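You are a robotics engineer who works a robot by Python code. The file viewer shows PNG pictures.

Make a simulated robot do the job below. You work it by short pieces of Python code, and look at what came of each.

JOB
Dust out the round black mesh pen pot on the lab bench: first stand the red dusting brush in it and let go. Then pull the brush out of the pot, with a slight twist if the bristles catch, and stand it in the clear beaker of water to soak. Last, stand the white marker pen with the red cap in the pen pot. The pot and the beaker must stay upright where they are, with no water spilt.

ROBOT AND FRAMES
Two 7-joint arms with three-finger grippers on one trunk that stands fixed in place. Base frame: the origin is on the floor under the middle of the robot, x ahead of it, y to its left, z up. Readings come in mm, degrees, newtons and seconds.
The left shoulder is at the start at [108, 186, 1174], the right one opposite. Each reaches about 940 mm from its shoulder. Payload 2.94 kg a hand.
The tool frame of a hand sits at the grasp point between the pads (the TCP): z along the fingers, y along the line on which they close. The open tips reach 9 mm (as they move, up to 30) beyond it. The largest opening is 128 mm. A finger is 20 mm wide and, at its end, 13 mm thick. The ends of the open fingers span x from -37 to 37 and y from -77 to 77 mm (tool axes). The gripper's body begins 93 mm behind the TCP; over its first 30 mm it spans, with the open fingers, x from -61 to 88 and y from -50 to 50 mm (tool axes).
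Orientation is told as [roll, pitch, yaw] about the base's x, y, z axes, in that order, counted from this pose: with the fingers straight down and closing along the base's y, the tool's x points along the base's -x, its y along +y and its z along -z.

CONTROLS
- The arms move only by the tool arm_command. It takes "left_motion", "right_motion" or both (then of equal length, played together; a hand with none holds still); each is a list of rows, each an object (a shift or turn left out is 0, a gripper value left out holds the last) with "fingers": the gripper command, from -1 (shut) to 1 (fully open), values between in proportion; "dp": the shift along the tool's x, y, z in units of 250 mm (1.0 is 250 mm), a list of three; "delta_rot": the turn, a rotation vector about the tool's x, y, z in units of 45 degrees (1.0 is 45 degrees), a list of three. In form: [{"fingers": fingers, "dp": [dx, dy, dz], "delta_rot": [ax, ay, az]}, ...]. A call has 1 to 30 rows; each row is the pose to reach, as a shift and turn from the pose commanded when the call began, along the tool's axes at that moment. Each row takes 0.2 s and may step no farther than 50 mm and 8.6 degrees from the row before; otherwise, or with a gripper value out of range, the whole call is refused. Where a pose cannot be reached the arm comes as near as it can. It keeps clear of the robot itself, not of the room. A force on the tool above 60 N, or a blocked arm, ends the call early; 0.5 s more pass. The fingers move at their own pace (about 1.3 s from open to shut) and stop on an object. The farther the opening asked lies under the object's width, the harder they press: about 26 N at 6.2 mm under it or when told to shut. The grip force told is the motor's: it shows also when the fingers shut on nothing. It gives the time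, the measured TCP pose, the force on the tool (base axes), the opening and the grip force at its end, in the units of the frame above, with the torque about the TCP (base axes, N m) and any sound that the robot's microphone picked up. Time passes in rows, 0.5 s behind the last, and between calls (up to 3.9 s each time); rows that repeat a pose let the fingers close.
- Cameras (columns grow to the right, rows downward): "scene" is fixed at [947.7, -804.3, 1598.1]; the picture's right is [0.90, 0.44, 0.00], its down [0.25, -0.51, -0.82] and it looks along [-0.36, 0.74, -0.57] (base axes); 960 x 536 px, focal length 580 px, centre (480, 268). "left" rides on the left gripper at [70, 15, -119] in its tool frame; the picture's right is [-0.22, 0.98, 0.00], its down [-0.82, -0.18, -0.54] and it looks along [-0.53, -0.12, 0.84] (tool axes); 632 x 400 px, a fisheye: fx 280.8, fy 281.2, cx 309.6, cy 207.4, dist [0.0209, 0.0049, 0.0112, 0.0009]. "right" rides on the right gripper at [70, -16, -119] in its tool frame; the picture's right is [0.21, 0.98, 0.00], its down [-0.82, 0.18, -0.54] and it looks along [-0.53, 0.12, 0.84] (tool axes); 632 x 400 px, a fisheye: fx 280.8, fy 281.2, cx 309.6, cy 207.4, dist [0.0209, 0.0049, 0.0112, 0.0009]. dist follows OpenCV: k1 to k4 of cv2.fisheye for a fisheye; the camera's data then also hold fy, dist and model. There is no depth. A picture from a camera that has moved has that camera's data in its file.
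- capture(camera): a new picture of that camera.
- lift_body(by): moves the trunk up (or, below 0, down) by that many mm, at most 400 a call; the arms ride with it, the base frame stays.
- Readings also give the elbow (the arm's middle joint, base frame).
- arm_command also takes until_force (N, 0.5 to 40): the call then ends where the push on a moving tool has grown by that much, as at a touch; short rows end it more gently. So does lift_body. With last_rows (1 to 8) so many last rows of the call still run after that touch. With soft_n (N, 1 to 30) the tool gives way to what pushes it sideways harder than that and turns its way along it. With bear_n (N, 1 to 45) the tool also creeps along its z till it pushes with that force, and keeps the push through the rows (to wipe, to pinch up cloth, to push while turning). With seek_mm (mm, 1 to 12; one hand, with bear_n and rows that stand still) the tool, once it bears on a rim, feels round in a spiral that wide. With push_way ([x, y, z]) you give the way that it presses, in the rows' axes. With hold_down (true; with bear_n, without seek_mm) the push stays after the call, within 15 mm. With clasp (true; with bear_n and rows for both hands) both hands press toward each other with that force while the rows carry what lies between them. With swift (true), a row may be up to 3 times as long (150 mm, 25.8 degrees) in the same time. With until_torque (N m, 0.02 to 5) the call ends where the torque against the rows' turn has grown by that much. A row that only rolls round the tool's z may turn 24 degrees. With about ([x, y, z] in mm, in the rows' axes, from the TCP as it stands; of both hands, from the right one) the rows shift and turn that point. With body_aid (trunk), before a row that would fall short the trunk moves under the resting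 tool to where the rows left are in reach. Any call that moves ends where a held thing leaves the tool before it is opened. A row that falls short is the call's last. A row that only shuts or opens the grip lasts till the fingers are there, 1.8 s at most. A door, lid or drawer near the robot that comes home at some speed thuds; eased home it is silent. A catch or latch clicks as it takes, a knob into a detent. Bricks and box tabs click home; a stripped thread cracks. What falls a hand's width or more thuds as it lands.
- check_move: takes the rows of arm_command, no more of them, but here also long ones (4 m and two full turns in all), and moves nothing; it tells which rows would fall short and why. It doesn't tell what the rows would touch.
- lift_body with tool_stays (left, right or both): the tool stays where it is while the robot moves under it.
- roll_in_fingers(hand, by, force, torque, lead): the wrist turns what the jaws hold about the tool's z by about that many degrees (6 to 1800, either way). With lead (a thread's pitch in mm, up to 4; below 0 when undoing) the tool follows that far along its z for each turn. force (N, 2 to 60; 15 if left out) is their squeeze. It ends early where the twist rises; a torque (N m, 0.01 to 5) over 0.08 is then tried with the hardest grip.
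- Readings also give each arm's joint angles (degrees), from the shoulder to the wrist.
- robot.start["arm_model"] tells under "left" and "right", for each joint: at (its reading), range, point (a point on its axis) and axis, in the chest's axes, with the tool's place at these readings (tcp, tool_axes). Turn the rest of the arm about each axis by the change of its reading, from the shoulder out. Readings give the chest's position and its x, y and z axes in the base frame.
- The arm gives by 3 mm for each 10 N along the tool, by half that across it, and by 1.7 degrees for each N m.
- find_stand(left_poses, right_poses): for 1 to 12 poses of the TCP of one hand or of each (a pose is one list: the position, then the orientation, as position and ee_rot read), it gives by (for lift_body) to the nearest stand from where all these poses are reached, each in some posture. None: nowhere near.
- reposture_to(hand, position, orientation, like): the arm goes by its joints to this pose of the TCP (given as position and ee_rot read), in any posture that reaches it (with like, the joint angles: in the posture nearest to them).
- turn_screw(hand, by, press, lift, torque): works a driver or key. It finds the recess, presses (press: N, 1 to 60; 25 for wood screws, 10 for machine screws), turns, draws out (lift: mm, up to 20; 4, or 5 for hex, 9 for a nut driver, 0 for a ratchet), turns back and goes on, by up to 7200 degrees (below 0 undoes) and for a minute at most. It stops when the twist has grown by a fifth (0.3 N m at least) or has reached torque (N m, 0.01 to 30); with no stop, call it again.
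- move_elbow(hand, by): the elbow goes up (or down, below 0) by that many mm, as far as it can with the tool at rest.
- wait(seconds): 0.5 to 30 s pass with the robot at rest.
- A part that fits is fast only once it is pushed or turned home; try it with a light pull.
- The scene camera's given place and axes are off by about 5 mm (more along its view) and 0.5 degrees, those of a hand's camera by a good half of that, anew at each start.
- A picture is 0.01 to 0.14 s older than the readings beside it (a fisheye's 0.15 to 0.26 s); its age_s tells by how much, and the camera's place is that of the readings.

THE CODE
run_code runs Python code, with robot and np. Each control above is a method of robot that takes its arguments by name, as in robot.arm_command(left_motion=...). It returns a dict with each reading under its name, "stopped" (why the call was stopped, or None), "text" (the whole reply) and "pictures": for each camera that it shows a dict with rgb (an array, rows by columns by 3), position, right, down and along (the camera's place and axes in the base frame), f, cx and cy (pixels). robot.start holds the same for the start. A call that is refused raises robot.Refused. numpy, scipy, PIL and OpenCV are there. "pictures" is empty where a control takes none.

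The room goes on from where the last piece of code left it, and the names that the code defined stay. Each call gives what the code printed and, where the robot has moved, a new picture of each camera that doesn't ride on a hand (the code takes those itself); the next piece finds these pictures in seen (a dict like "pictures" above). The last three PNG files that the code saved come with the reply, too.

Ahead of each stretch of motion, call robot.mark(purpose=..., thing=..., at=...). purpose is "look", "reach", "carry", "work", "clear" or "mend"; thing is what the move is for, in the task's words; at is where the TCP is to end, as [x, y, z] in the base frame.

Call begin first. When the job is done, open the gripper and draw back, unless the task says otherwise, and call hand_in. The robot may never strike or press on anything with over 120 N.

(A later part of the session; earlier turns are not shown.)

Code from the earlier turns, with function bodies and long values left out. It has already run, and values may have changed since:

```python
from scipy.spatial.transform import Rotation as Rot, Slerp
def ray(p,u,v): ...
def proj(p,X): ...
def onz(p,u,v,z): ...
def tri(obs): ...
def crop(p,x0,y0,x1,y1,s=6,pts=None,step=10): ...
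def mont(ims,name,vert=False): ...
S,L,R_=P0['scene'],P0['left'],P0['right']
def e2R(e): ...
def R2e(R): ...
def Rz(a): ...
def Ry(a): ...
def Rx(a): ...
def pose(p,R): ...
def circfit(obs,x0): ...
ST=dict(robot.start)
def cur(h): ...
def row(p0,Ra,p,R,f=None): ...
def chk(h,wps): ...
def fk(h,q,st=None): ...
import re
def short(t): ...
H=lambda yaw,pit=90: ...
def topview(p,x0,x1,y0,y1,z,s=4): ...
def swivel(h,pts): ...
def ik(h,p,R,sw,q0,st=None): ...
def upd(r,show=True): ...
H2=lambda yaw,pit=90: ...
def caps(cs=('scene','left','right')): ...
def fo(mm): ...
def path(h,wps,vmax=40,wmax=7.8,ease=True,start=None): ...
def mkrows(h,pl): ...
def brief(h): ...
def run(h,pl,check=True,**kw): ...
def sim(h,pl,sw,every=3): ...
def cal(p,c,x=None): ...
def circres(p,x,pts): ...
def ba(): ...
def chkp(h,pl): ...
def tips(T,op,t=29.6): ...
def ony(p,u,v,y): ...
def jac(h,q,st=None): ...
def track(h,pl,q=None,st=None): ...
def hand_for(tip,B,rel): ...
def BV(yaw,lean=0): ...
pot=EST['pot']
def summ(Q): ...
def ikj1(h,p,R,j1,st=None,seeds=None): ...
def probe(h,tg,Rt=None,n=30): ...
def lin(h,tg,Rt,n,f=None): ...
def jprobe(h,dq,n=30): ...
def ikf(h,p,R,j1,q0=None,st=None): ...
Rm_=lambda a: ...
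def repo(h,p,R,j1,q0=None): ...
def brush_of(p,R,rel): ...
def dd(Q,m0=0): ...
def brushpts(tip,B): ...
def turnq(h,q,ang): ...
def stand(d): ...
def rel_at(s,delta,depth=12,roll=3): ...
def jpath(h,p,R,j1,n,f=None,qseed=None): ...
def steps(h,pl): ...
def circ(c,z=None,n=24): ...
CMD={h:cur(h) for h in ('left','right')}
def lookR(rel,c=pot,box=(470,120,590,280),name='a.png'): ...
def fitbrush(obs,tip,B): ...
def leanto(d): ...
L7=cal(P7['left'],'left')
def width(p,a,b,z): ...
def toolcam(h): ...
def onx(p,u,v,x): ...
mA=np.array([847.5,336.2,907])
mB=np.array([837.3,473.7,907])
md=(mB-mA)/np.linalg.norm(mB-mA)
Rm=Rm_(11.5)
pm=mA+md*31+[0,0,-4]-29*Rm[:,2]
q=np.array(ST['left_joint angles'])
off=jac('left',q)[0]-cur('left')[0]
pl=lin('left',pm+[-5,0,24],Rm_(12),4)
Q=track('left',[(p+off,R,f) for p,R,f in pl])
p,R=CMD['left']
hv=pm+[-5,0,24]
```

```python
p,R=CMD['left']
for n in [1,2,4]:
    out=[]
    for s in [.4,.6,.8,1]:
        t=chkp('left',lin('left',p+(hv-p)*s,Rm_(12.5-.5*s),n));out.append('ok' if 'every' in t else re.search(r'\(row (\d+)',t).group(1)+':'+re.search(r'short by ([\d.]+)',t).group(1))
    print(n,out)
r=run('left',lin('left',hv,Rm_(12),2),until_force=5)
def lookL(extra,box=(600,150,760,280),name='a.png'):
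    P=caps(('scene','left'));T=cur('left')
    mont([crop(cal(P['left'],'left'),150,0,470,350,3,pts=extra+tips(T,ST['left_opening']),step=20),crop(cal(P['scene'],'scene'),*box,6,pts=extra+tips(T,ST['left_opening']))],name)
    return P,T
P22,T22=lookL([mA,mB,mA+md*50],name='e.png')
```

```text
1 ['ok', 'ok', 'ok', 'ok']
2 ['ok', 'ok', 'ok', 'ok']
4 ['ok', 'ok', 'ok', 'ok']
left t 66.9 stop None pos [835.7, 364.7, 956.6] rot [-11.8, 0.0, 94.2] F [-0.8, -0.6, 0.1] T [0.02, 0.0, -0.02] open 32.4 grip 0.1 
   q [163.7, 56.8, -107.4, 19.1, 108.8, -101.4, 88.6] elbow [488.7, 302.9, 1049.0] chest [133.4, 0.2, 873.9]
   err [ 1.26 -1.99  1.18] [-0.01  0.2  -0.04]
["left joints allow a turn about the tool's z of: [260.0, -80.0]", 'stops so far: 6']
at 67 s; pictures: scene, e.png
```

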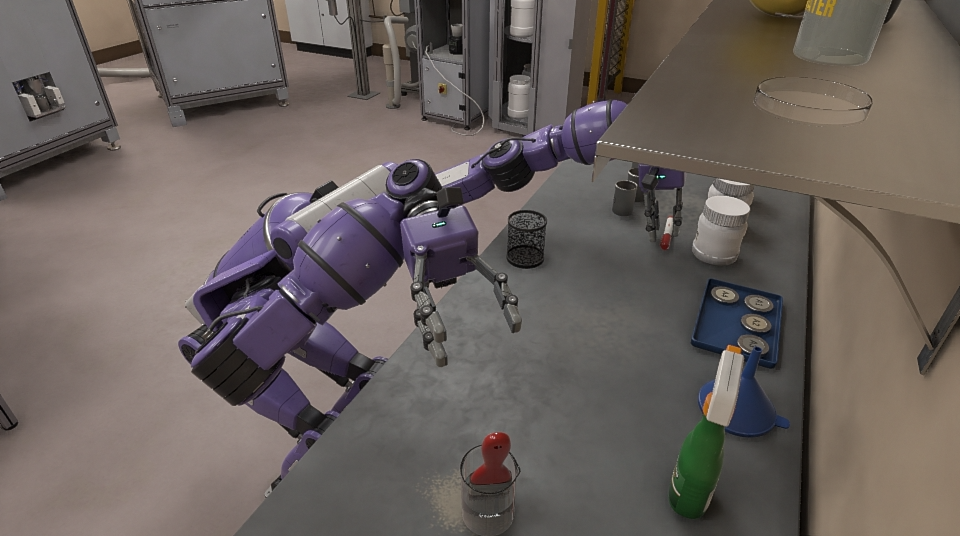

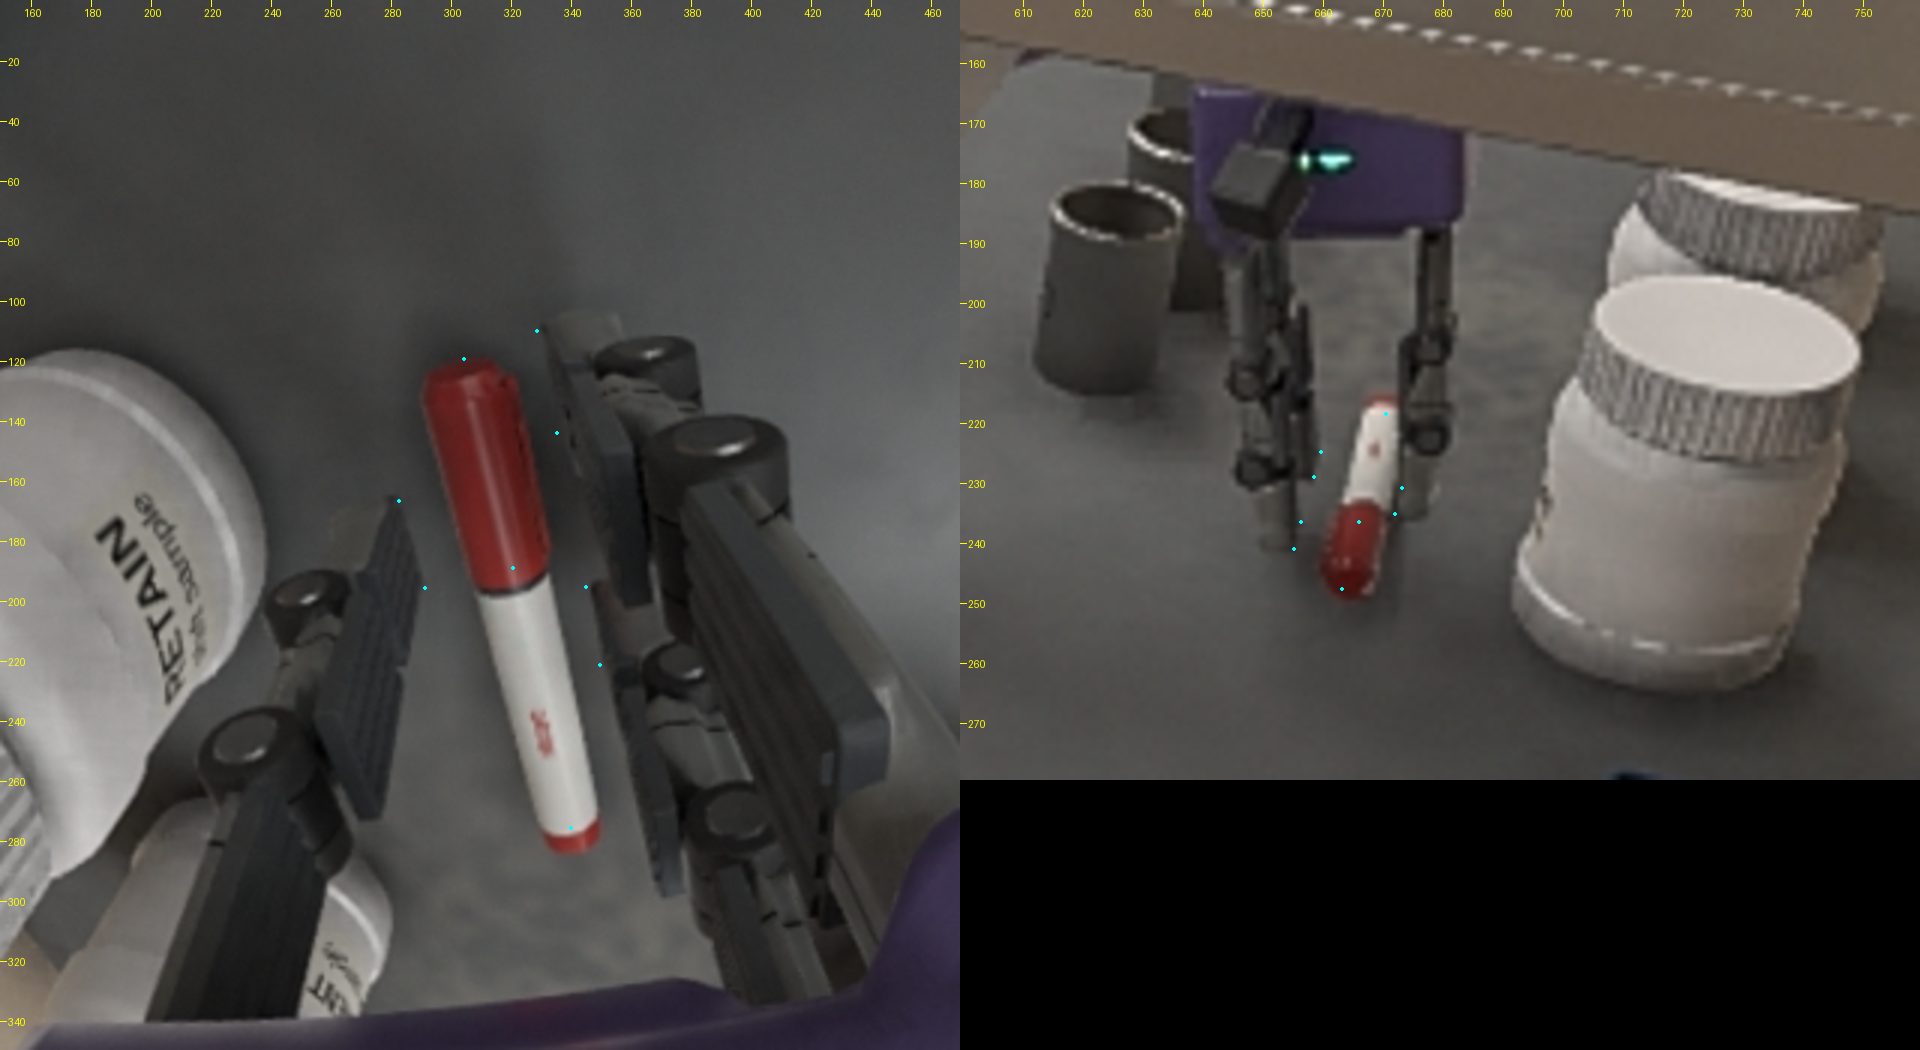

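```python
tg=pm+[-1.8,3,-1.5]
q=np.array(ST['left_joint angles']);off=jac('left',q)[0]-CMD['left'][0]
pl=lin('left',tg+[-1,0,14],Rm,1,28)+[(tg+[0,0,7],Rm,28),(tg+[0,0,4],Rm,28),(tg+[0,0,2],Rm,28),(tg,Rm,28)]
print(track('left',[(p+off,R,f) for p,R,f in pl]).round(1))
r=run('left',pl,until_force=3.5)
P23,T23=lookL([mA,mB,mA+md*50],name='f.png');print(np.array(tips(T23,ST['left_opening'])))
```

```text
[[ 163.    58.2 -107.3   21.7  109.  -100.2   89.7    0. ]
 [ 162.8   59.6 -107.2   24.6  109.1  -99.2   91.1    0. ]
 [ 162.8   60.3 -107.2   26.1  109.2  -98.7   91.9    0.1]
 [ 162.8   60.7 -107.2   27.1  109.2  -98.4   92.3    0. ]
 [ 162.8   61.1 -107.2   28.   109.2  -98.1   92.7    0. ]]
left t 68.9 stop stopped in row 5 (left hand): the force on the tool changed by as much as was asked; the commanded pose now lies on the row's line, as far along as the tool got pos [835.8, 370.1, 932.9] rot [-11.7, -0.1, 94.2] F [0.3, 0.2, 1.4] T [0.0, 0.01, -0.02] open 28.4 grip 0.1 
   q [163.0, 61.7, -106.3, 28.6, 108.3, -98.3, 92.9] elbow [478.8, 331.8, 1043.3] chest [133.4, 0.4, 873.9]
   err [-1.84  0.41  2.98] [ 0.11 -0.19 -0.04]
["left joints allow a turn about the tool's z of: [260.0, -80.0]", 'stops so far: 6', "stopped in row 5 (left hand): the force on the tool changed by as much as was asked; the commanded pose now lies on the row's line, as far along as the tool got"]
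[[856.38 361.63 906.78]
 [854.92 381.58 906.81]
 [830.62 332.68 900.97]
 [829.16 352.62 901.01]
 [826.67 386.53 901.07]
 [825.2  406.48 901.1 ]]
at 69 s; pictures: scene, f.png
```

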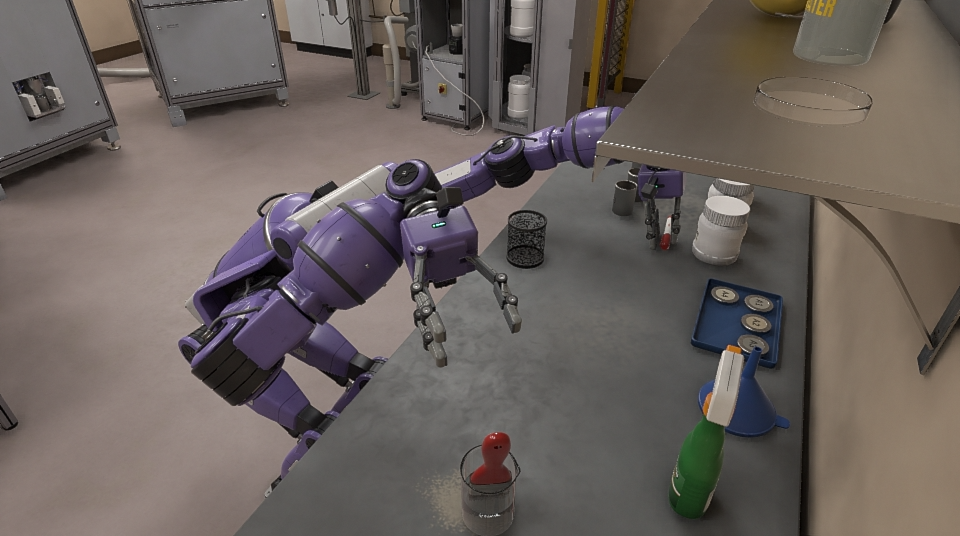

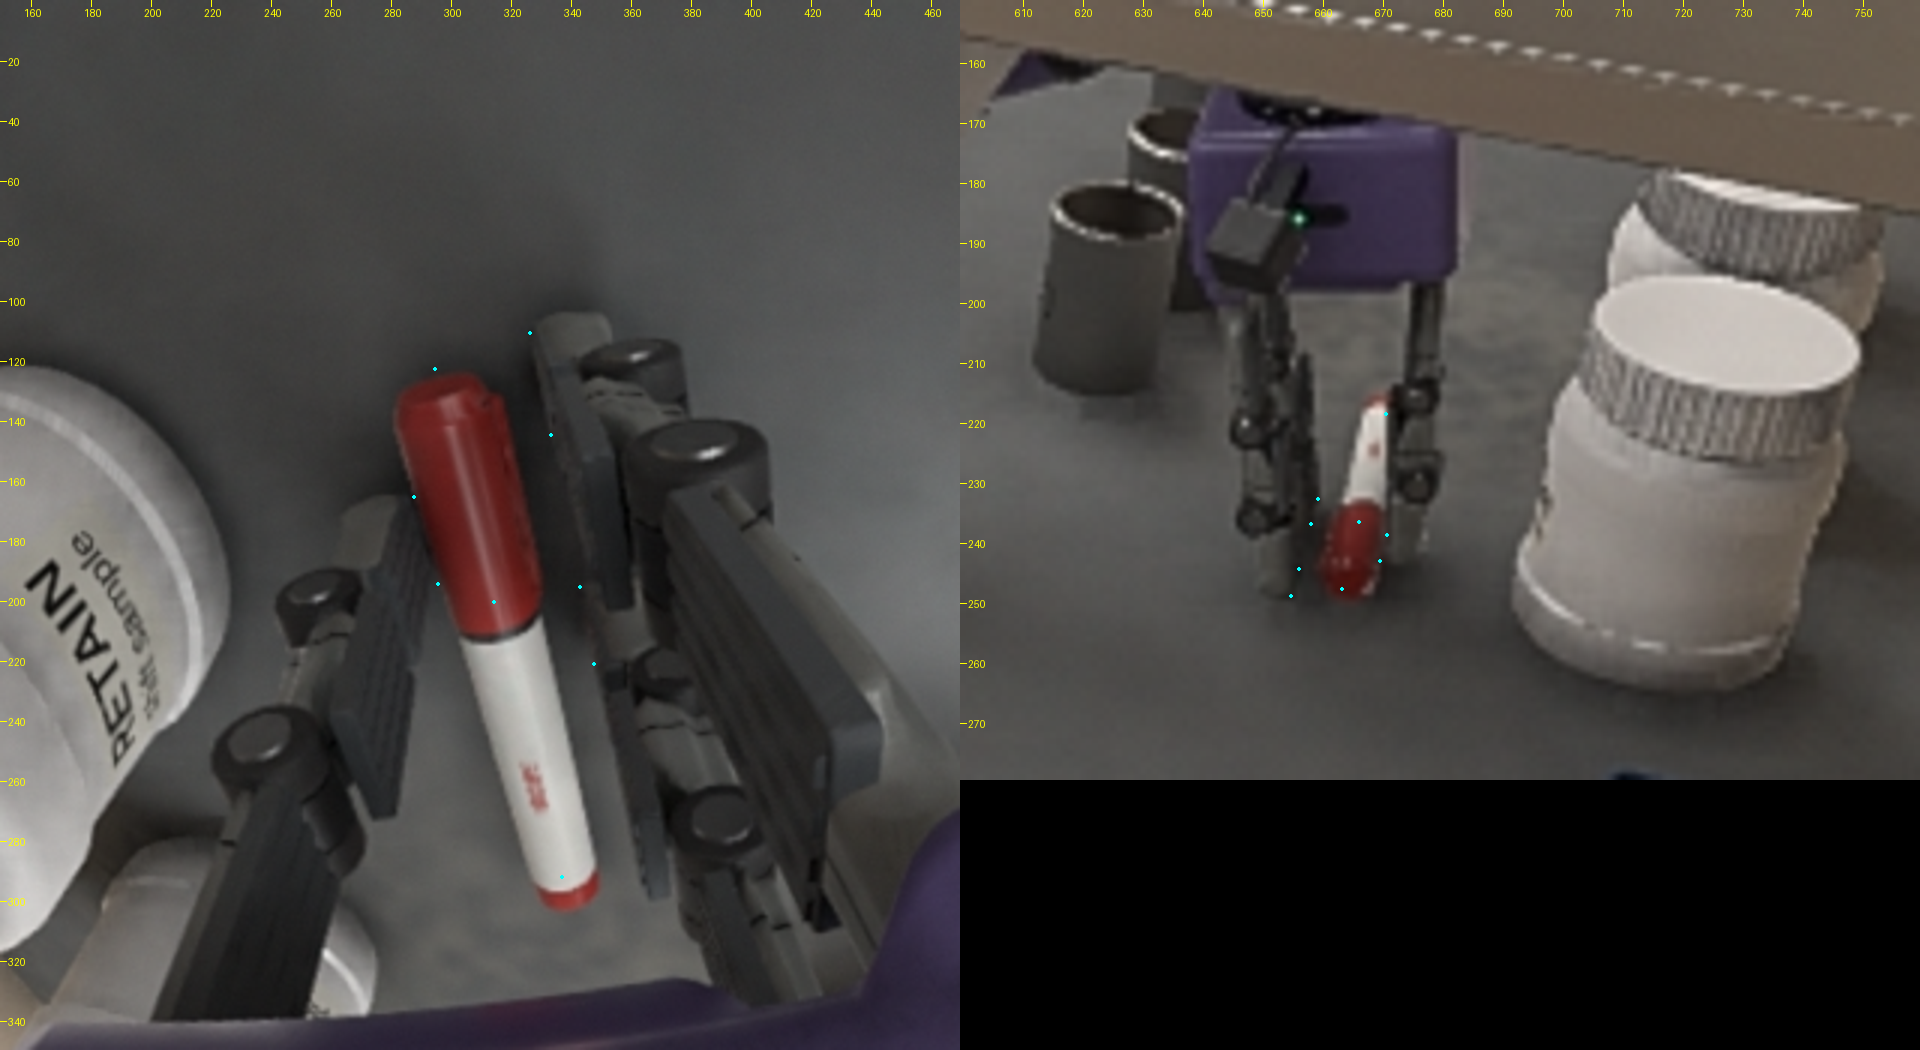

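```python
p,R=CMD['left']
p1=p+[1.3,0,-1.3]
r=run('left',[(p,R,23),(p1,R,23),(p1,R,0)])
P24,T24=lookL([mA,mB,mA+md*50],name='g.png');print(np.array(tips(T24,ST['left_opening'],28.8)))
```

```text
left t 70.2 stop None pos [838.0, 369.0, 930.3] rot [-11.7, -0.1, 94.2] F [0.4, -0.5, 0.1] T [0.0, -0.02, 0.02] open 19.3 grip 25.9 
   q [162.7, 61.2, -106.2, 27.7, 108.3, -98.3, 92.5] elbow [477.8, 329.2, 1040.2] chest [133.5, 0.4, 873.9]
   err [ 0.9 -1.1 -1.3] [0. 0. 0.]
["left joints allow a turn about the tool's z of: [260.0, -80.0]", 'stops so far: 6']
[[853.98 360.19 904.04]
 [852.51 380.14 904.07]
 [837.11 331.89 900.08]
 [835.64 351.83 900.11]
 [833.15 385.74 900.17]
 [831.69 405.69 900.21]]
at 70 s; pictures: scene, g.png
```

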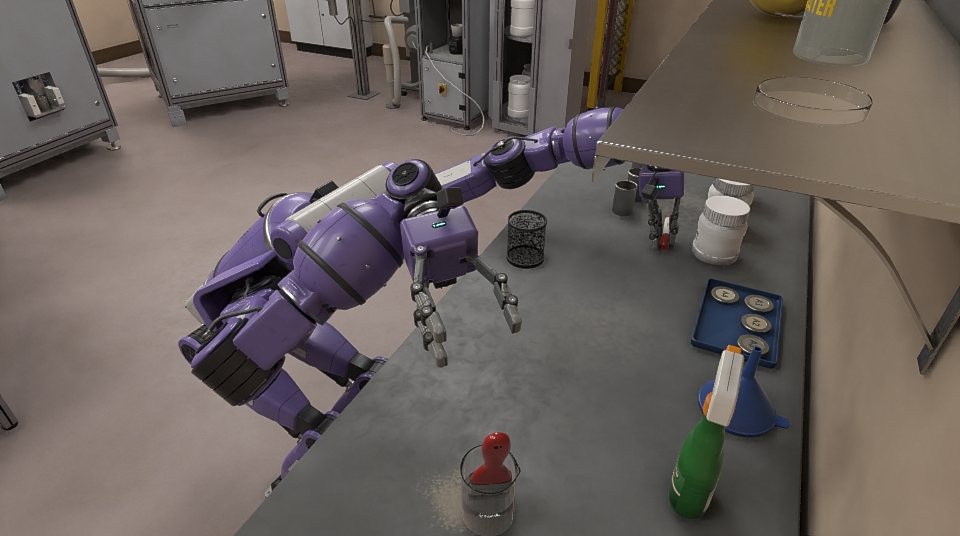

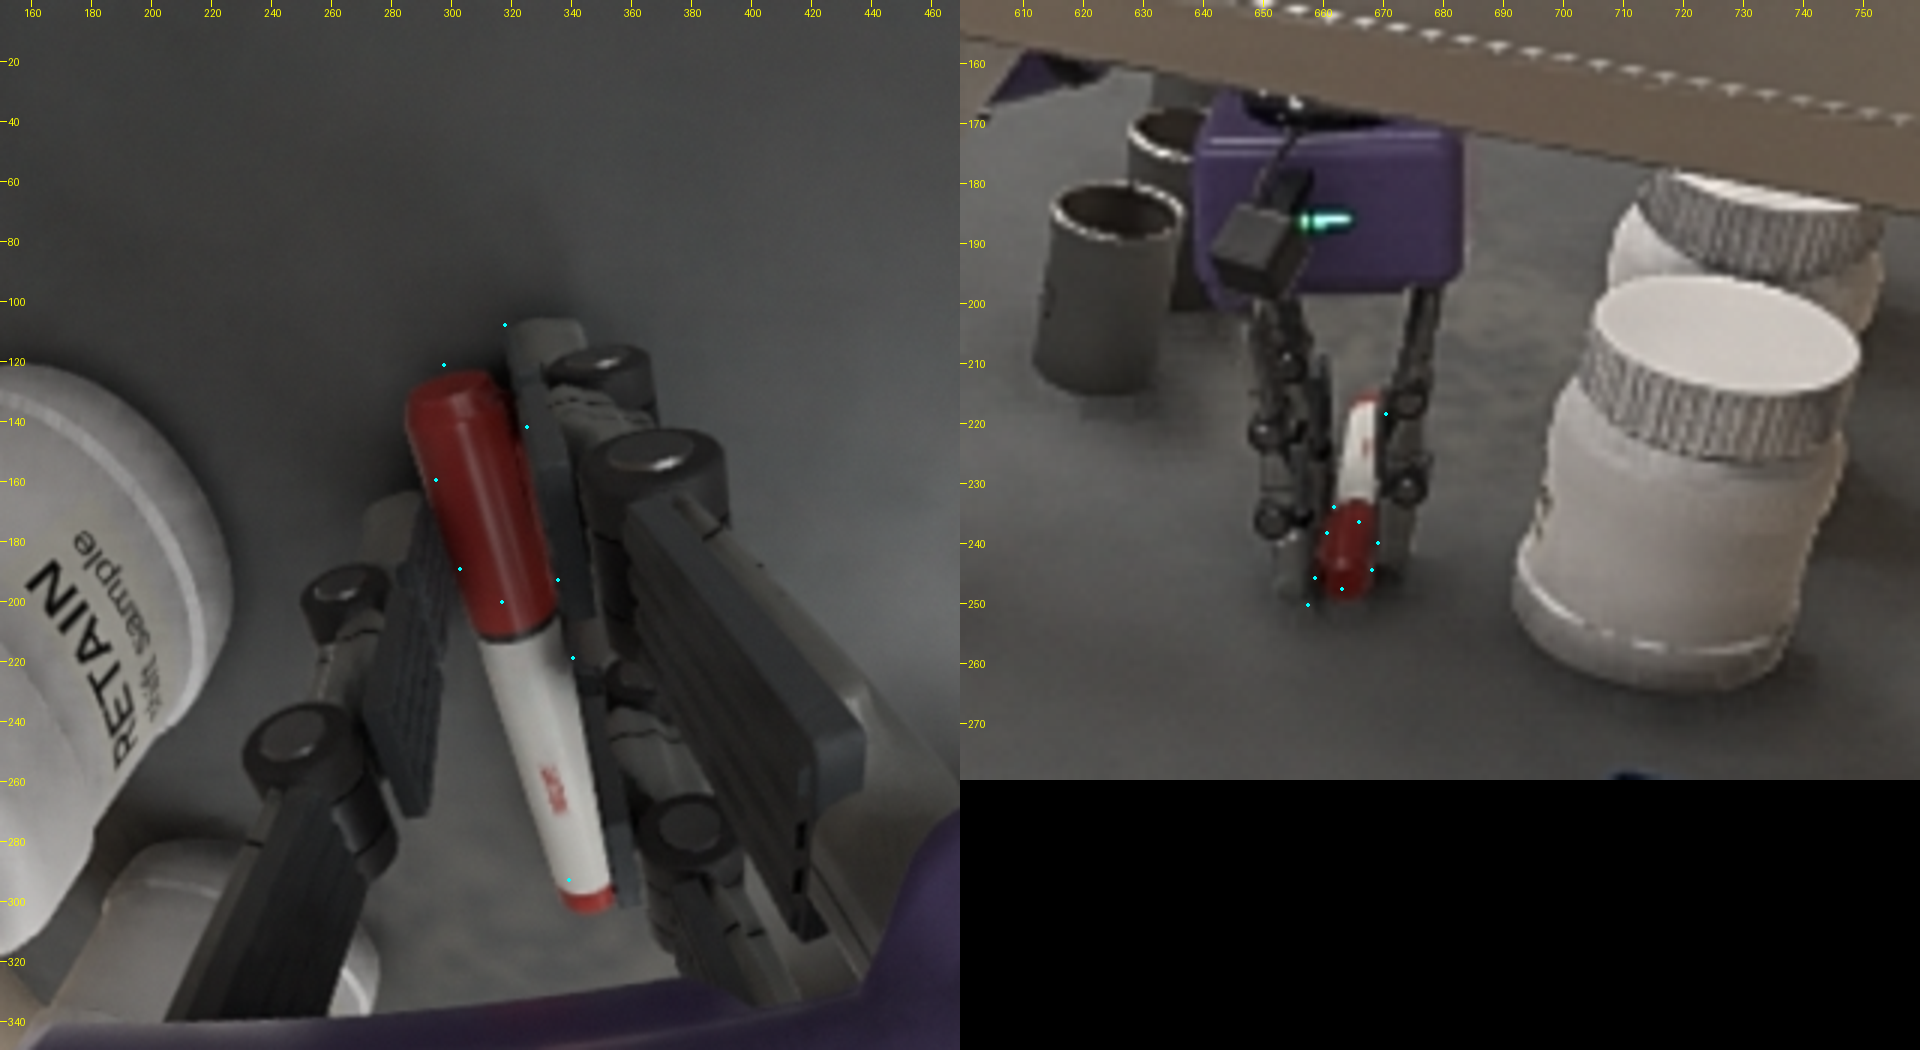

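```python
Sc=cal(P24['scene'],'scene')
pc=onz(Sc,526.7,220.4,992);pc0=onz(Sc,524.6,221.1,992);pot3=pot.copy();pot3[:2]+=(pc-pc0)[:2];print(pot3)
tail=np.array([833.8,474.5,907.]);ax=np.array([847,337,907.])-tail;ax/=np.linalg.norm(ax)
zz=-T24[1][:,2];zz=zz-ax*(ax@zz);zz/=np.linalg.norm(zz);M0=np.array([ax,np.cross(zz,ax),zz]).T
relm=(M0.T@(T24[0]-tail),M0.T@T24[1]);print(relm)
p,R=CMD['left'];off=jac('left',np.array(ST['left_joint angles']))[0]-p
def tr(pl,q=None): return track('left',[(a+off,b,c) for a,b,c in pl],q)
for Ym in [-50,-60,-70,-80]:
  for lean in [8,18]:
    um=Rz(Ym)@[1,0,0];c=np.array([pot3[0],pot3[1],0])
    a=hand_for(c+[0,0,1015],BV(Ym,lean),relm);b=hand_for(c+[0,0,925]-um*10,BV(Ym,18),relm)
    pl=path('left',[(p+[-18,0,45],R),a],vmax=30,wmax=7);Q=tr(pl)
    q1,e=ikf('left',a[0]+off,a[1],165,Q[-1,:7])
    Q2=tr(path('left',[b],start=a,vmax=20),q1)
    print(Ym,lean,Q[:,0].round(0),Q[-1].round(0),short(chkp('left',pl)),'\n     ',q1.round(0),Q2[-1].round(0),fk('left',Q2[-1,:7])[2][[3,5]].round(0).tolist())
mont([crop(Sc,490,200,560,280,9,pts=circ(pot3))],'h.png')
```

```text
[583.03 177.29 991.96  39.08]
(array([105.42,  -1.05,  24.01]), array([[ 1.  , -0.02,  0.  ],
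       [-0.02, -1.  ,  0.  ],
       [ 0.  , -0.  , -1.  ]]))
-50 8 [163. 165. 167. 170. 169. 169. 169. 169. 169. 169. 169. 169. 169. 169.
 167. 143.] [143. 118. -53. 119. 134. -40. 172.   0.] row 16: the arm would meet the robot's body; short by 8.0 mm and 1.0 degrees; another posture of the arm reaches the last pose 
      [165. 117. -73. 119. 131. -42. 172.] [140. 121. -58. 125. 131. -41. 170.   0.] [[200.0, 542.0, 962.0], [437.0, 350.0, 1108.0]]
-50 18 [163. 165. 167. 170. 170. 169. 169. 169. 169. 169. 170. 170. 170. 170.
 170.] [170. 111. -77. 110. 128. -55. 172.  38.] 1 is at the shoulder); short by 16.0 mm and 3.0 degrees; another posture of the arm reaches the last pose 
      [165. 110. -71. 111. 130. -55. 172.] [112. 127. -35. 124. 147. -35. 158.   0.] [[169.0, 528.0, 1004.0], [437.0, 350.0, 1108.0]]
-60 8 [163. 165. 167. 169. 169. 169. 170. 169. 169. 168. 168. 167. 167. 167.
 167. 167.] [167. 115. -78. 113. 146. -46. 156.   0.] every row is in reach 
      [165. 115. -76. 113. 146. -46. 156.] [161. 118. -80. 119. 142. -48. 155.   0.] [[225.0, 543.0, 948.0], [469.0, 373.0, 1108.0]]
-60 18 [163. 165. 167. 169. 170. 169. 169. 169. 169. 169. 168. 168. 168. 168.
 168.] [168. 108. -75. 107. 138. -57. 165.   0.] every row is in reach 
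      [165. 108. -72. 107. 138. -57. 165.] [159. 118. -78. 119. 142. -48. 154.   0.] [[224.0, 543.0, 949.0], [469.0, 373.0, 1108.0]]
-70 8 [163. 165. 167. 168. 169. 170. 169. 169. 169. 168. 166. 165. 164. 163.
 163. 162.] [162. 112. -78. 105. 160. -54. 141.   0.] every row is in reach 
      [165. 112. -80. 105. 159. -54. 141.] [161. 114. -83. 112. 154. -55. 139.   0.] [[244.0, 539.0, 955.0], [505.0, 390.0, 1108.0]]
-70 18 [163. 165. 167. 168. 170. 170. 169. 169. 169. 168. 168. 167. 166. 165.
 164. 164.] [164. 105. -74. 101. 149. -62. 151.   0.] every row is in reach 
      [165. 105. -75. 101. 149. -62. 151.] [159. 114. -81. 112. 154. -55. 139.   0.] [[243.0, 539.0, 955.0], [505.0, 390.0, 1108.0]]
-80 8 [163. 165. 167. 167. 168. 169. 169. 169. 168. 167. 165. 163. 161. 159.
 127. 108.] [108. 104. -21.  96. 164. -64. 136.   0.] row 15: the arm would meet the robot's body; short by 16.0 mm and 3.0 degrees; another posture of the arm reaches the last pose 
      [165. 108. -81.  98. 164. -63. 135.] [ 88. 109. -11. 102. 164. -64. 129.   0.] [[271.0, 531.0, 957.0], [543.0, 400.0, 1108.0]]
-80 18 [163. 165. 167. 167. 168. 169. 170. 169. 169. 167. 166. 164. 162. 161.
 160. 159.] [159. 102. -71.  94. 158. -70. 141.   0.] every row is in reach 
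      [165. 102. -78.  94. 159. -70. 140.] [158. 110. -83. 105. 162. -63. 128.   0.] [[268.0, 532.0, 964.0], [543.0, 400.0, 1108.0]]
at 70 s; pictures: scene, h.png
```

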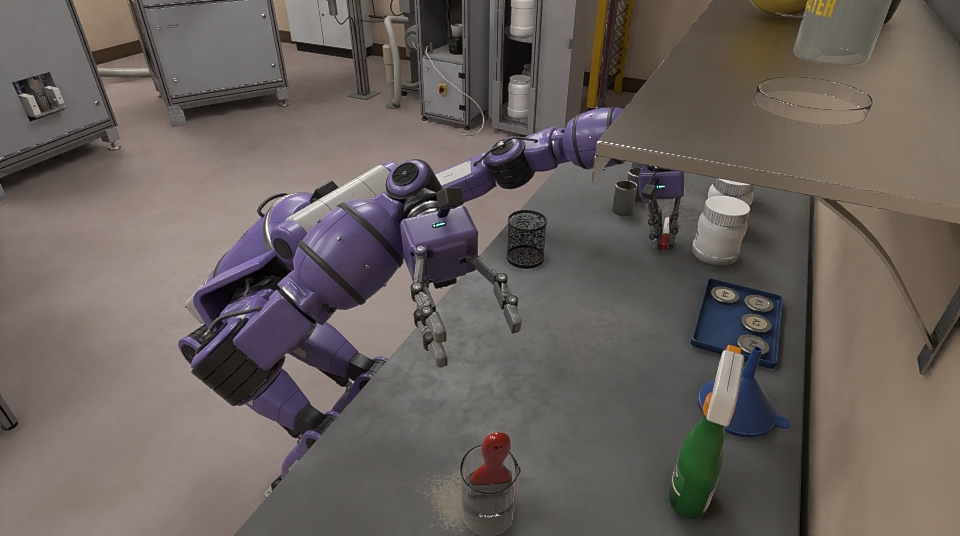

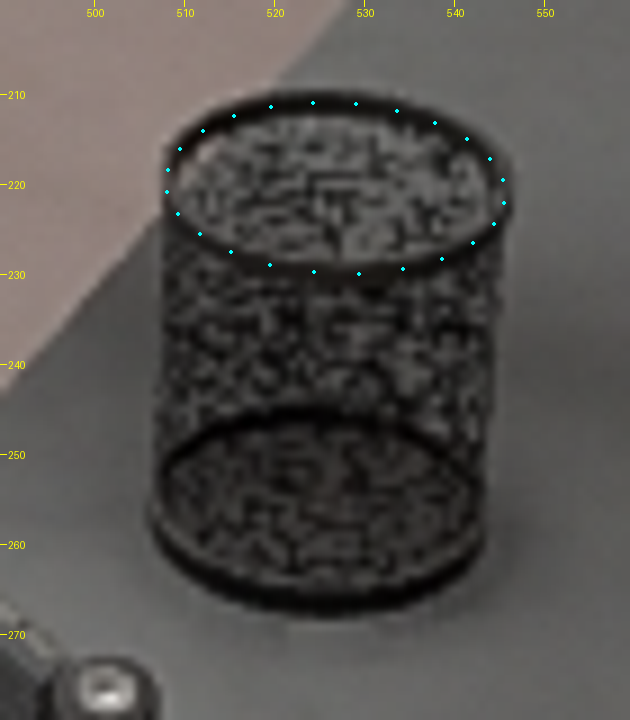

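```python
Ym=-62;um=Rz(Ym)@[1,0,0];c=np.array([pot3[0],pot3[1],0])
a=hand_for(c+[0,0,1016],BV(Ym,10),relm);b=hand_for(c+[0,0,925]-um*10,BV(Ym,18),relm)
cup=tri([(L7,297,175),(cal(S,'scene'),625.5,184.7)]);print(cup)
p,R=CMD['left'];sl=Slerp([0,1],Rot.from_matrix([R,a[1]]))
w1=p+[-18,-3,48]
pl=path('left',[(w1,R),((w1+a[0])/2+[0,-8,22],sl(.5).as_matrix()),a],vmax=30,wmax=7);Q=tr(pl)
ok=True
for (pp,RR,_),q in zip(pl,Q):
    t=brush_of(pp,RR,relm)[0];dc=np.linalg.norm(t[:2]-cup[0][:2]);dp=np.linalg.norm(t[:2]-pot3[:2])
    print(pp.round(0),'tail',t.round(0),round(dc),round(dp),q.round(0))
    if (dc<50 and t[2]<cup[0][2]+20) or (dp<60 and t[2]<1006): ok=False
print(ok)
if ok:
    robot.mark(purpose='carry',thing='white marker pen with the red cap',at=[float(v) for v in b[0]])
    r=run('left',pl)
    def mpts():
        t,B=brush_of(*cur('left'),relm);print('tail',t,B[:,0]);return [t,t+B[:,0]*138]
    P25,T25=lookL(mpts()+circ(pot3),(470,110,600,280),'i.png')
```

```text
(array([718.38, 472.35, 969.48]), array([1.27, 1.27]))
[834. 370. 942.] tail [830. 475. 918.] 112 387 [ 163.   60. -106.   25.  108. -100.   91.    0.]
[828. 369. 961.] tail [824. 474. 938.] 105 382 [ 165.   58. -107.   22.  108. -102.   90.    0.]
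[816. 366. 984.] tail [812. 471. 958.] 93 372 [ 167.   58. -106.   21.  108. -104.   90.    0.]
[ 801.  358. 1003.] tail [795. 459. 966.] 78 353 [ 169.   63. -104.   26.  111. -105.   95.    0.]
[ 783.  343. 1020.] tail [777. 439. 972.] 67 326 [ 169.   68.  -94.   35.  110. -106.  103.    0.]
[ 763.  324. 1036.] tail [756. 415. 977.] 69 294 [ 170.   74.  -89.   44.  113. -106.  112.    0.]
[ 742.  304. 1050.] tail [735. 387. 981.] 87 259 [ 169.   79.  -86.   53.  117. -103.  120.    0.]
[ 720.  284. 1062.] tail [714. 359. 985.] 113 224 [169.  83. -83.  61. 122. -99. 128.   0.]
[ 700.  267. 1073.] tail [694. 333. 988.] 141 191 [169.  88. -81.  68. 126. -95. 134.   0.]
[ 680.  252. 1084.] tail [676. 308. 991.] 170 160 [169.  92. -80.  75. 131. -89. 139.   0.]
[ 661.  237. 1094.] tail [657. 282. 995.] 200 128 [168.  96. -79.  82. 134. -82. 143.   0.]
[ 641.  223. 1103.] tail [ 638.  256. 1000.] 231 96 [167. 101. -78.  89. 138. -75. 147.   0.]
[ 620.  209. 1111.] tail [ 620.  229. 1005.] 262 64 [167. 105. -77.  96. 141. -67. 150.   0.]
[ 600.  195. 1118.] tail [ 601.  203. 1010.] 293 32 [167. 109. -77. 103. 144. -59. 153.   0.]
[ 586.  186. 1122.] tail [ 589.  186. 1014.] 314 11 [166. 112. -77. 108. 146. -53. 154.   0.]
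[ 580.  182. 1124.] tail [ 583.  177. 1016.] 325 0 [166. 113. -77. 110. 147. -50. 155.   0.]
True
left t 72.6 stop stopped in row 10 (left hand): the arm was blocked (arm near the robot's body); the commanded pose is now the measured one pos [717.3, 279.7, 1067.0] rot [-14.0, 35.1, 98.8] F [1.0, 0.3, 0.6] T [0.01, -0.02, 0.02] open 19.3 grip 25.6 
   q [161.5, 83.4, -69.2, 62.8, 117.3, -101.6, 131.7] elbow [398.7, 445.0, 1029.1] chest [133.4, 0.6, 873.9]
   err [137.71  98.19 -56.99] [44.39  7.84 -5.37]
["left joints allow a turn about the tool's z of: [30.0, -40.0]", 'stops so far: 7', "stopped in row 10 (left hand): the arm was blocked (arm near the robot's body); the commanded pose is now the measured one"]
tail [710.57 352.42 987.26] [ 0.15 -0.8   0.58]
at 73 s; pictures: scene, i.png
```

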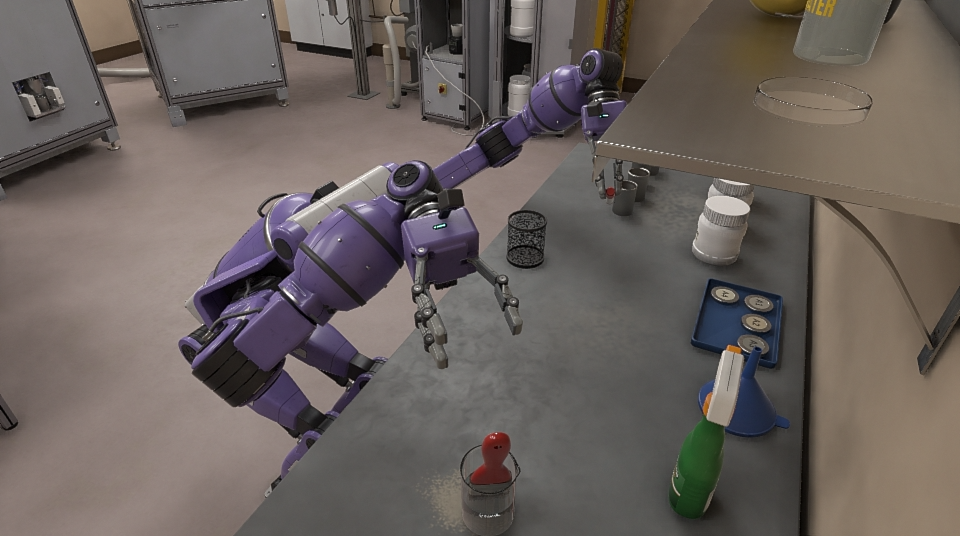

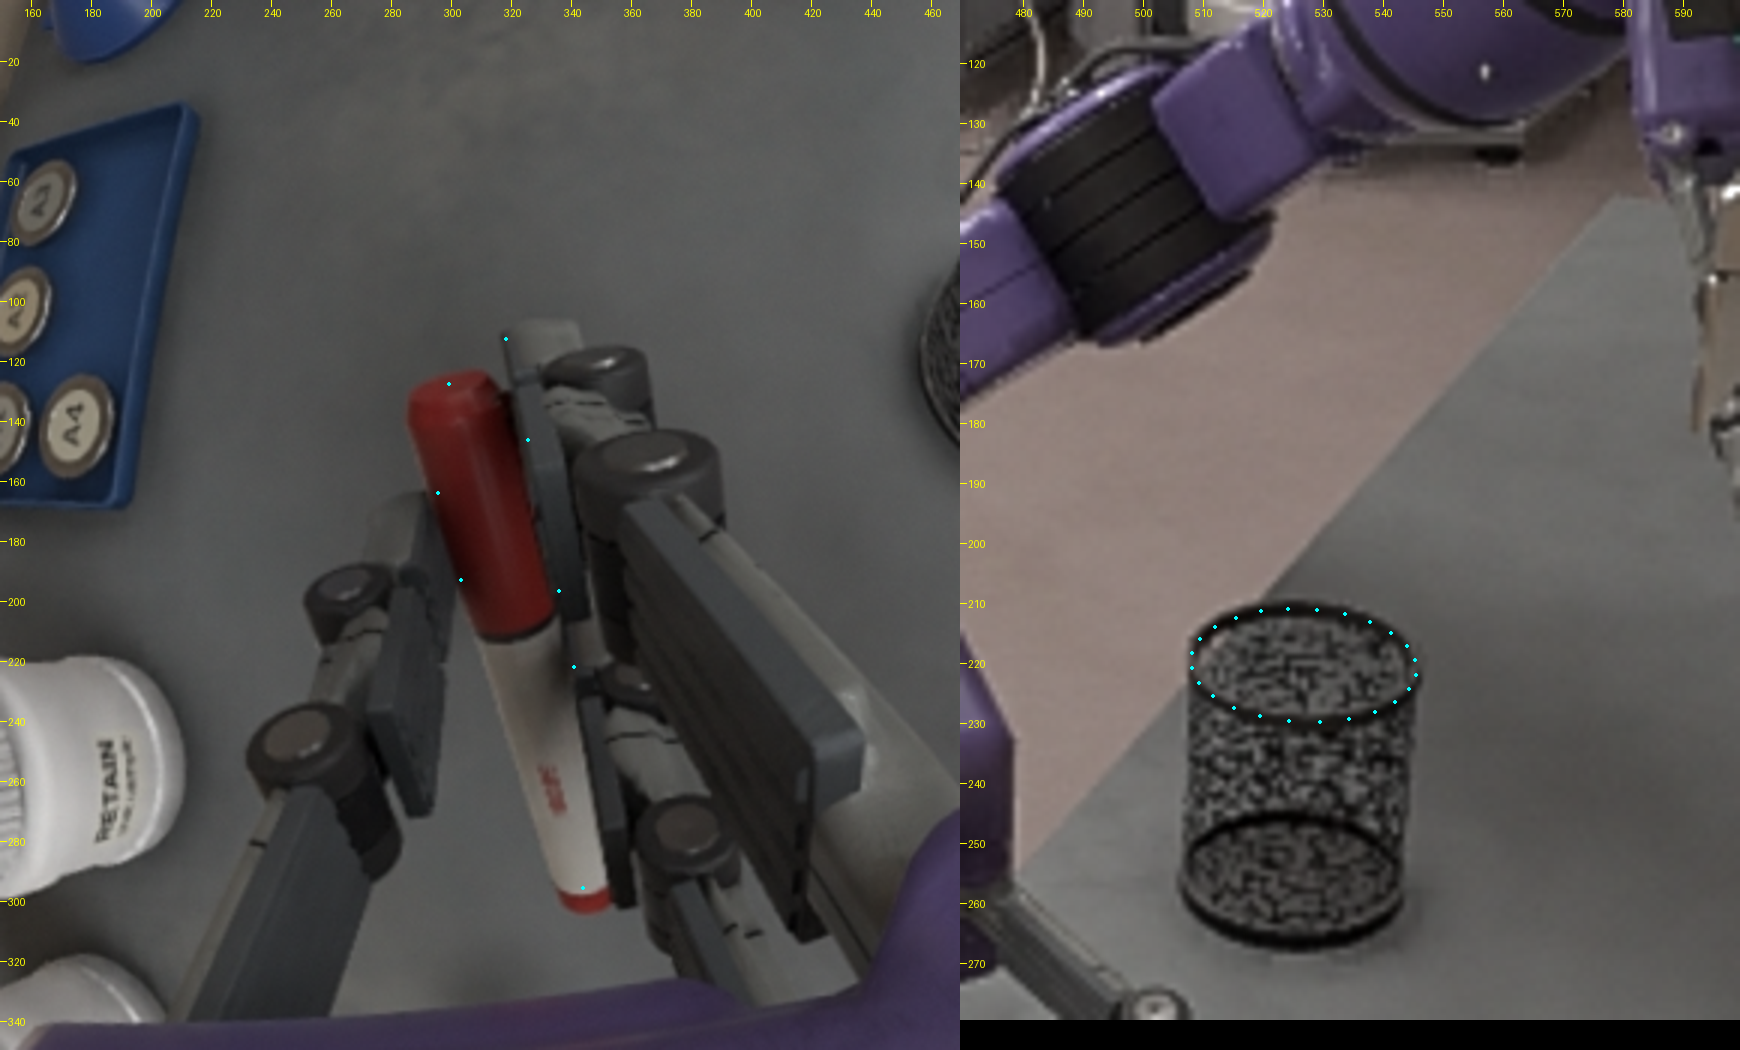

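```python
p,R=CMD['left'];off=jac('left',np.array(ST['left_joint angles']))[0]-p
for Ym_ in [-58,-62,-66]:
  for lean in [10,18,26]:
    for z in [1016,1040]:
        a=hand_for(c+[0,0,z],BV(Ym_,lean),relm)
        pl=path('left',[a],vmax=30,wmax=7);Q=tr(pl);print(Ym_,lean,z,Q[:,0].round(1),Q[-1].round(0))
q=np.array(ST['left_joint angles']);t,Rr,_=jac('left',q)
for j in [165,166,167,168]:
    qq=ikf('left',t,Rr,j)[0];a=hand_for(c+[0,0,1016],BV(-62,12),relm)
    print(j,(fk('left',qq)[2][3]-fk('left',q)[2][3]).round(0),tr(path('left',[a],vmax=30,wmax=7),qq)[:,0].round(1))
```

```text
-58 10 1016 [160.9 159.7 157.9 156.3 155.  154.  153.5 153.4 153.4] [153. 115. -63. 113. 143. -47. 160.   0.]
-58 10 1040 [161.  160.1 158.7 157.5 156.5 155.7 155.4 155.4 155.4] [155. 112. -62. 110. 141. -50. 164.   0.]
-58 18 1016 [161.  160.2 159.1 158.1 157.4 156.8 156.6 156.6 156.7] [157. 108. -62. 108. 135. -57. 168.   0.]
-58 18 1040 [161.2 160.6 159.9 159.3 158.9 158.7 158.7 158.9 159. ] [159. 105. -61. 105. 134. -61. 170.   0.]
-58 26 1016 [161.2 160.7 160.2 159.8 159.5 159.5 159.7 160.  169.5] [170. 102. -73. 104. 131. -66. 172.   0.]
-58 26 1040 [161.3 161.1 161.  160.9 161.1 161.4 161.9 163.2 169.5] [170.  99. -71. 100. 131. -69. 172.   6.]
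-62 10 1016 [160.9 159.6 157.8 156.  154.4 153.2 152.4 152.1 152.1] [152. 114. -63. 110. 149. -49. 154.   0.]
-62 10 1040 [161.  160.  158.6 157.2 155.9 154.9 154.2 154.  154. ] [154. 111. -62. 107. 146. -52. 157.   0.]
-62 18 1016 [161.  160.2 159.  157.8 156.9 156.1 155.6 155.4 155.4] [155. 107. -62. 106. 140. -59. 162.   0.]
-62 18 1040 [161.2 160.6 159.8 159.  158.4 157.9 157.7 157.6 157.7] [158. 104. -61. 102. 138. -62. 165.   0.]
-62 26 1016 [161.2 160.7 160.  159.5 159.1 158.9 158.8 158.9 159. ] [159. 101. -62. 102. 134. -68. 168.   0.]
-62 26 1040 [161.3 161.1 160.8 160.7 160.7 160.8 161.  161.3 161.5] [161.  98. -61.  98. 133. -71. 169.   0.]
-66 10 1016 [160.9 159.6 157.6 155.7 153.9 152.4 151.2 150.8 150.6] [151. 112. -63. 107. 154. -52. 148.   0.]
-66 10 1040 [161.  160.  158.5 156.9 155.4 154.1 153.1 152.6 152.5] [152. 110. -61. 104. 151. -55. 152.   0.]
-66 18 1016 [161.  160.1 158.8 157.6 156.4 155.4 154.6 154.2 154. ] [154. 106. -62. 103. 144. -61. 157.   0.]
-66 18 1040 [161.2 160.6 159.7 158.8 158.  157.3 156.7 156.5 156.4] [156. 104. -61. 100. 143. -64. 160.   0.]
-66 26 1016 [161.2 160.7 159.9 159.3 158.7 158.3 158.  157.9 157.9] [158. 100. -62. 100. 138. -70. 163.   0.]
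-66 26 1040 [161.3 161.1 160.7 160.5 160.3 160.2 160.2 160.3 160.4] [160.  97. -61.  96. 137. -73. 165.   0.]
165 [-6.  1.  7.] [164.6 163.8 162.6 161.5 160.5 159.8 159.4 159.2 159.2]
166 [-8.  1.  9.] [165.6 164.9 163.9 162.9 162.1 161.4 161.1 161.  161. ]
167 [-9.  2. 11.] [166.7 166.1 165.2 164.3 163.6 163.1 162.8 162.7 162.7]
168 [-11.   2.  13.] [167.7 167.2 166.4 165.7 165.1 164.7 164.4 164.4 164.5]
at 73 s; pictures: none, as the robot has not moved
```

```python
robot.mark(purpose='mend',thing='white marker pen with the red cap',at=ST['left_position'])
r=upd(robot.move_elbow(hand='left',by=15),False);brief('left')
off=jac('left',np.array(ST['left_joint angles']))[0]-CMD['left'][0]
a=hand_for(c+[0,0,1014]-um*3,BV(Ym,14),relm)
p,R=CMD['left'];sl=Slerp([0,1],Rot.from_matrix([R,a[1]]))
pl=path('left',[((p+a[0])/2+[0,0,12],sl(.5).as_matrix()),a],vmax=30,wmax=7,ease=False);Q=tr(pl)
ok=Q[:,0].min()>162
for (pp,RR,_),q in zip(pl,Q):
    t=brush_of(pp,RR,relm)[0];dp=np.linalg.norm(t[:2]-pot3[:2]);print('tail',t.round(0),round(dp),q.round(0))
    if dp<58 and t[2]<1005: ok=False
if ok:
    robot.mark(purpose='carry',thing='white marker pen with the red cap',at=[float(v) for v in b[0]])
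    r=run('left',pl,until_force=8)
    P25,T25=lookL(mpts()+circ(pot3),(470,110,600,280),'j.png')
```

```text
left t 73.5 stop None pos [717.4, 279.8, 1066.7] rot [-14.0, 35.1, 98.8] F [-0.2, -0.1, -1.2] T [-0.03, 0.01, 0.03] open 19.3 grip 26.1 
   q [168.7, 84.4, -81.3, 63.0, 122.2, -98.5, 129.9] elbow [384.6, 444.9, 1036.9] chest [136.0, -0.0, 871.8]
tail [692. 330. 994.] 188 [169.  88. -80.  69. 126. -95. 135.   0.]
tail [ 674.  307. 1000.] 158 [168.  91. -78.  74. 130. -90. 140.   0.]
tail [ 656.  283. 1004.] 128 [168.  95. -77.  81. 133. -85. 145.   0.]
tail [ 637.  258. 1007.] 97 [168.  99. -76.  87. 136. -78. 149.   0.]
tail [ 619.  233. 1010.] 66 [167. 103. -76.  94. 139. -71. 152.   0.]
tail [ 600.  206. 1012.] 34 [167. 107. -75. 101. 142. -63. 155.   0.]
tail [ 582.  180. 1014.] 3 [166. 111. -75. 109. 144. -54. 158.   0.]
left t 81.2 stop None pos [579.4, 177.7, 1121.6] rot [-5.8, 76.2, 112.2] F [0.6, -0.5, -0.1] T [0.0, -0.01, -0.06] open 19.3 grip 26.4 
   q [162.0, 111.6, -71.0, 109.2, 143.7, -53.8, 158.4] elbow [256.0, 534.6, 966.7] chest [135.6, -0.0, 871.9]
   err [-2.32  0.2  -0.5 ] [-0.03 -0.18  0.14]
["left joints allow a turn about the tool's z of: [330.0, -10.0]", 'stops so far: 7']
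tail [ 579.62  180.08 1013.5 ] [ 0.11 -0.21  0.97]
at 81 s; pictures: scene, j.png
```

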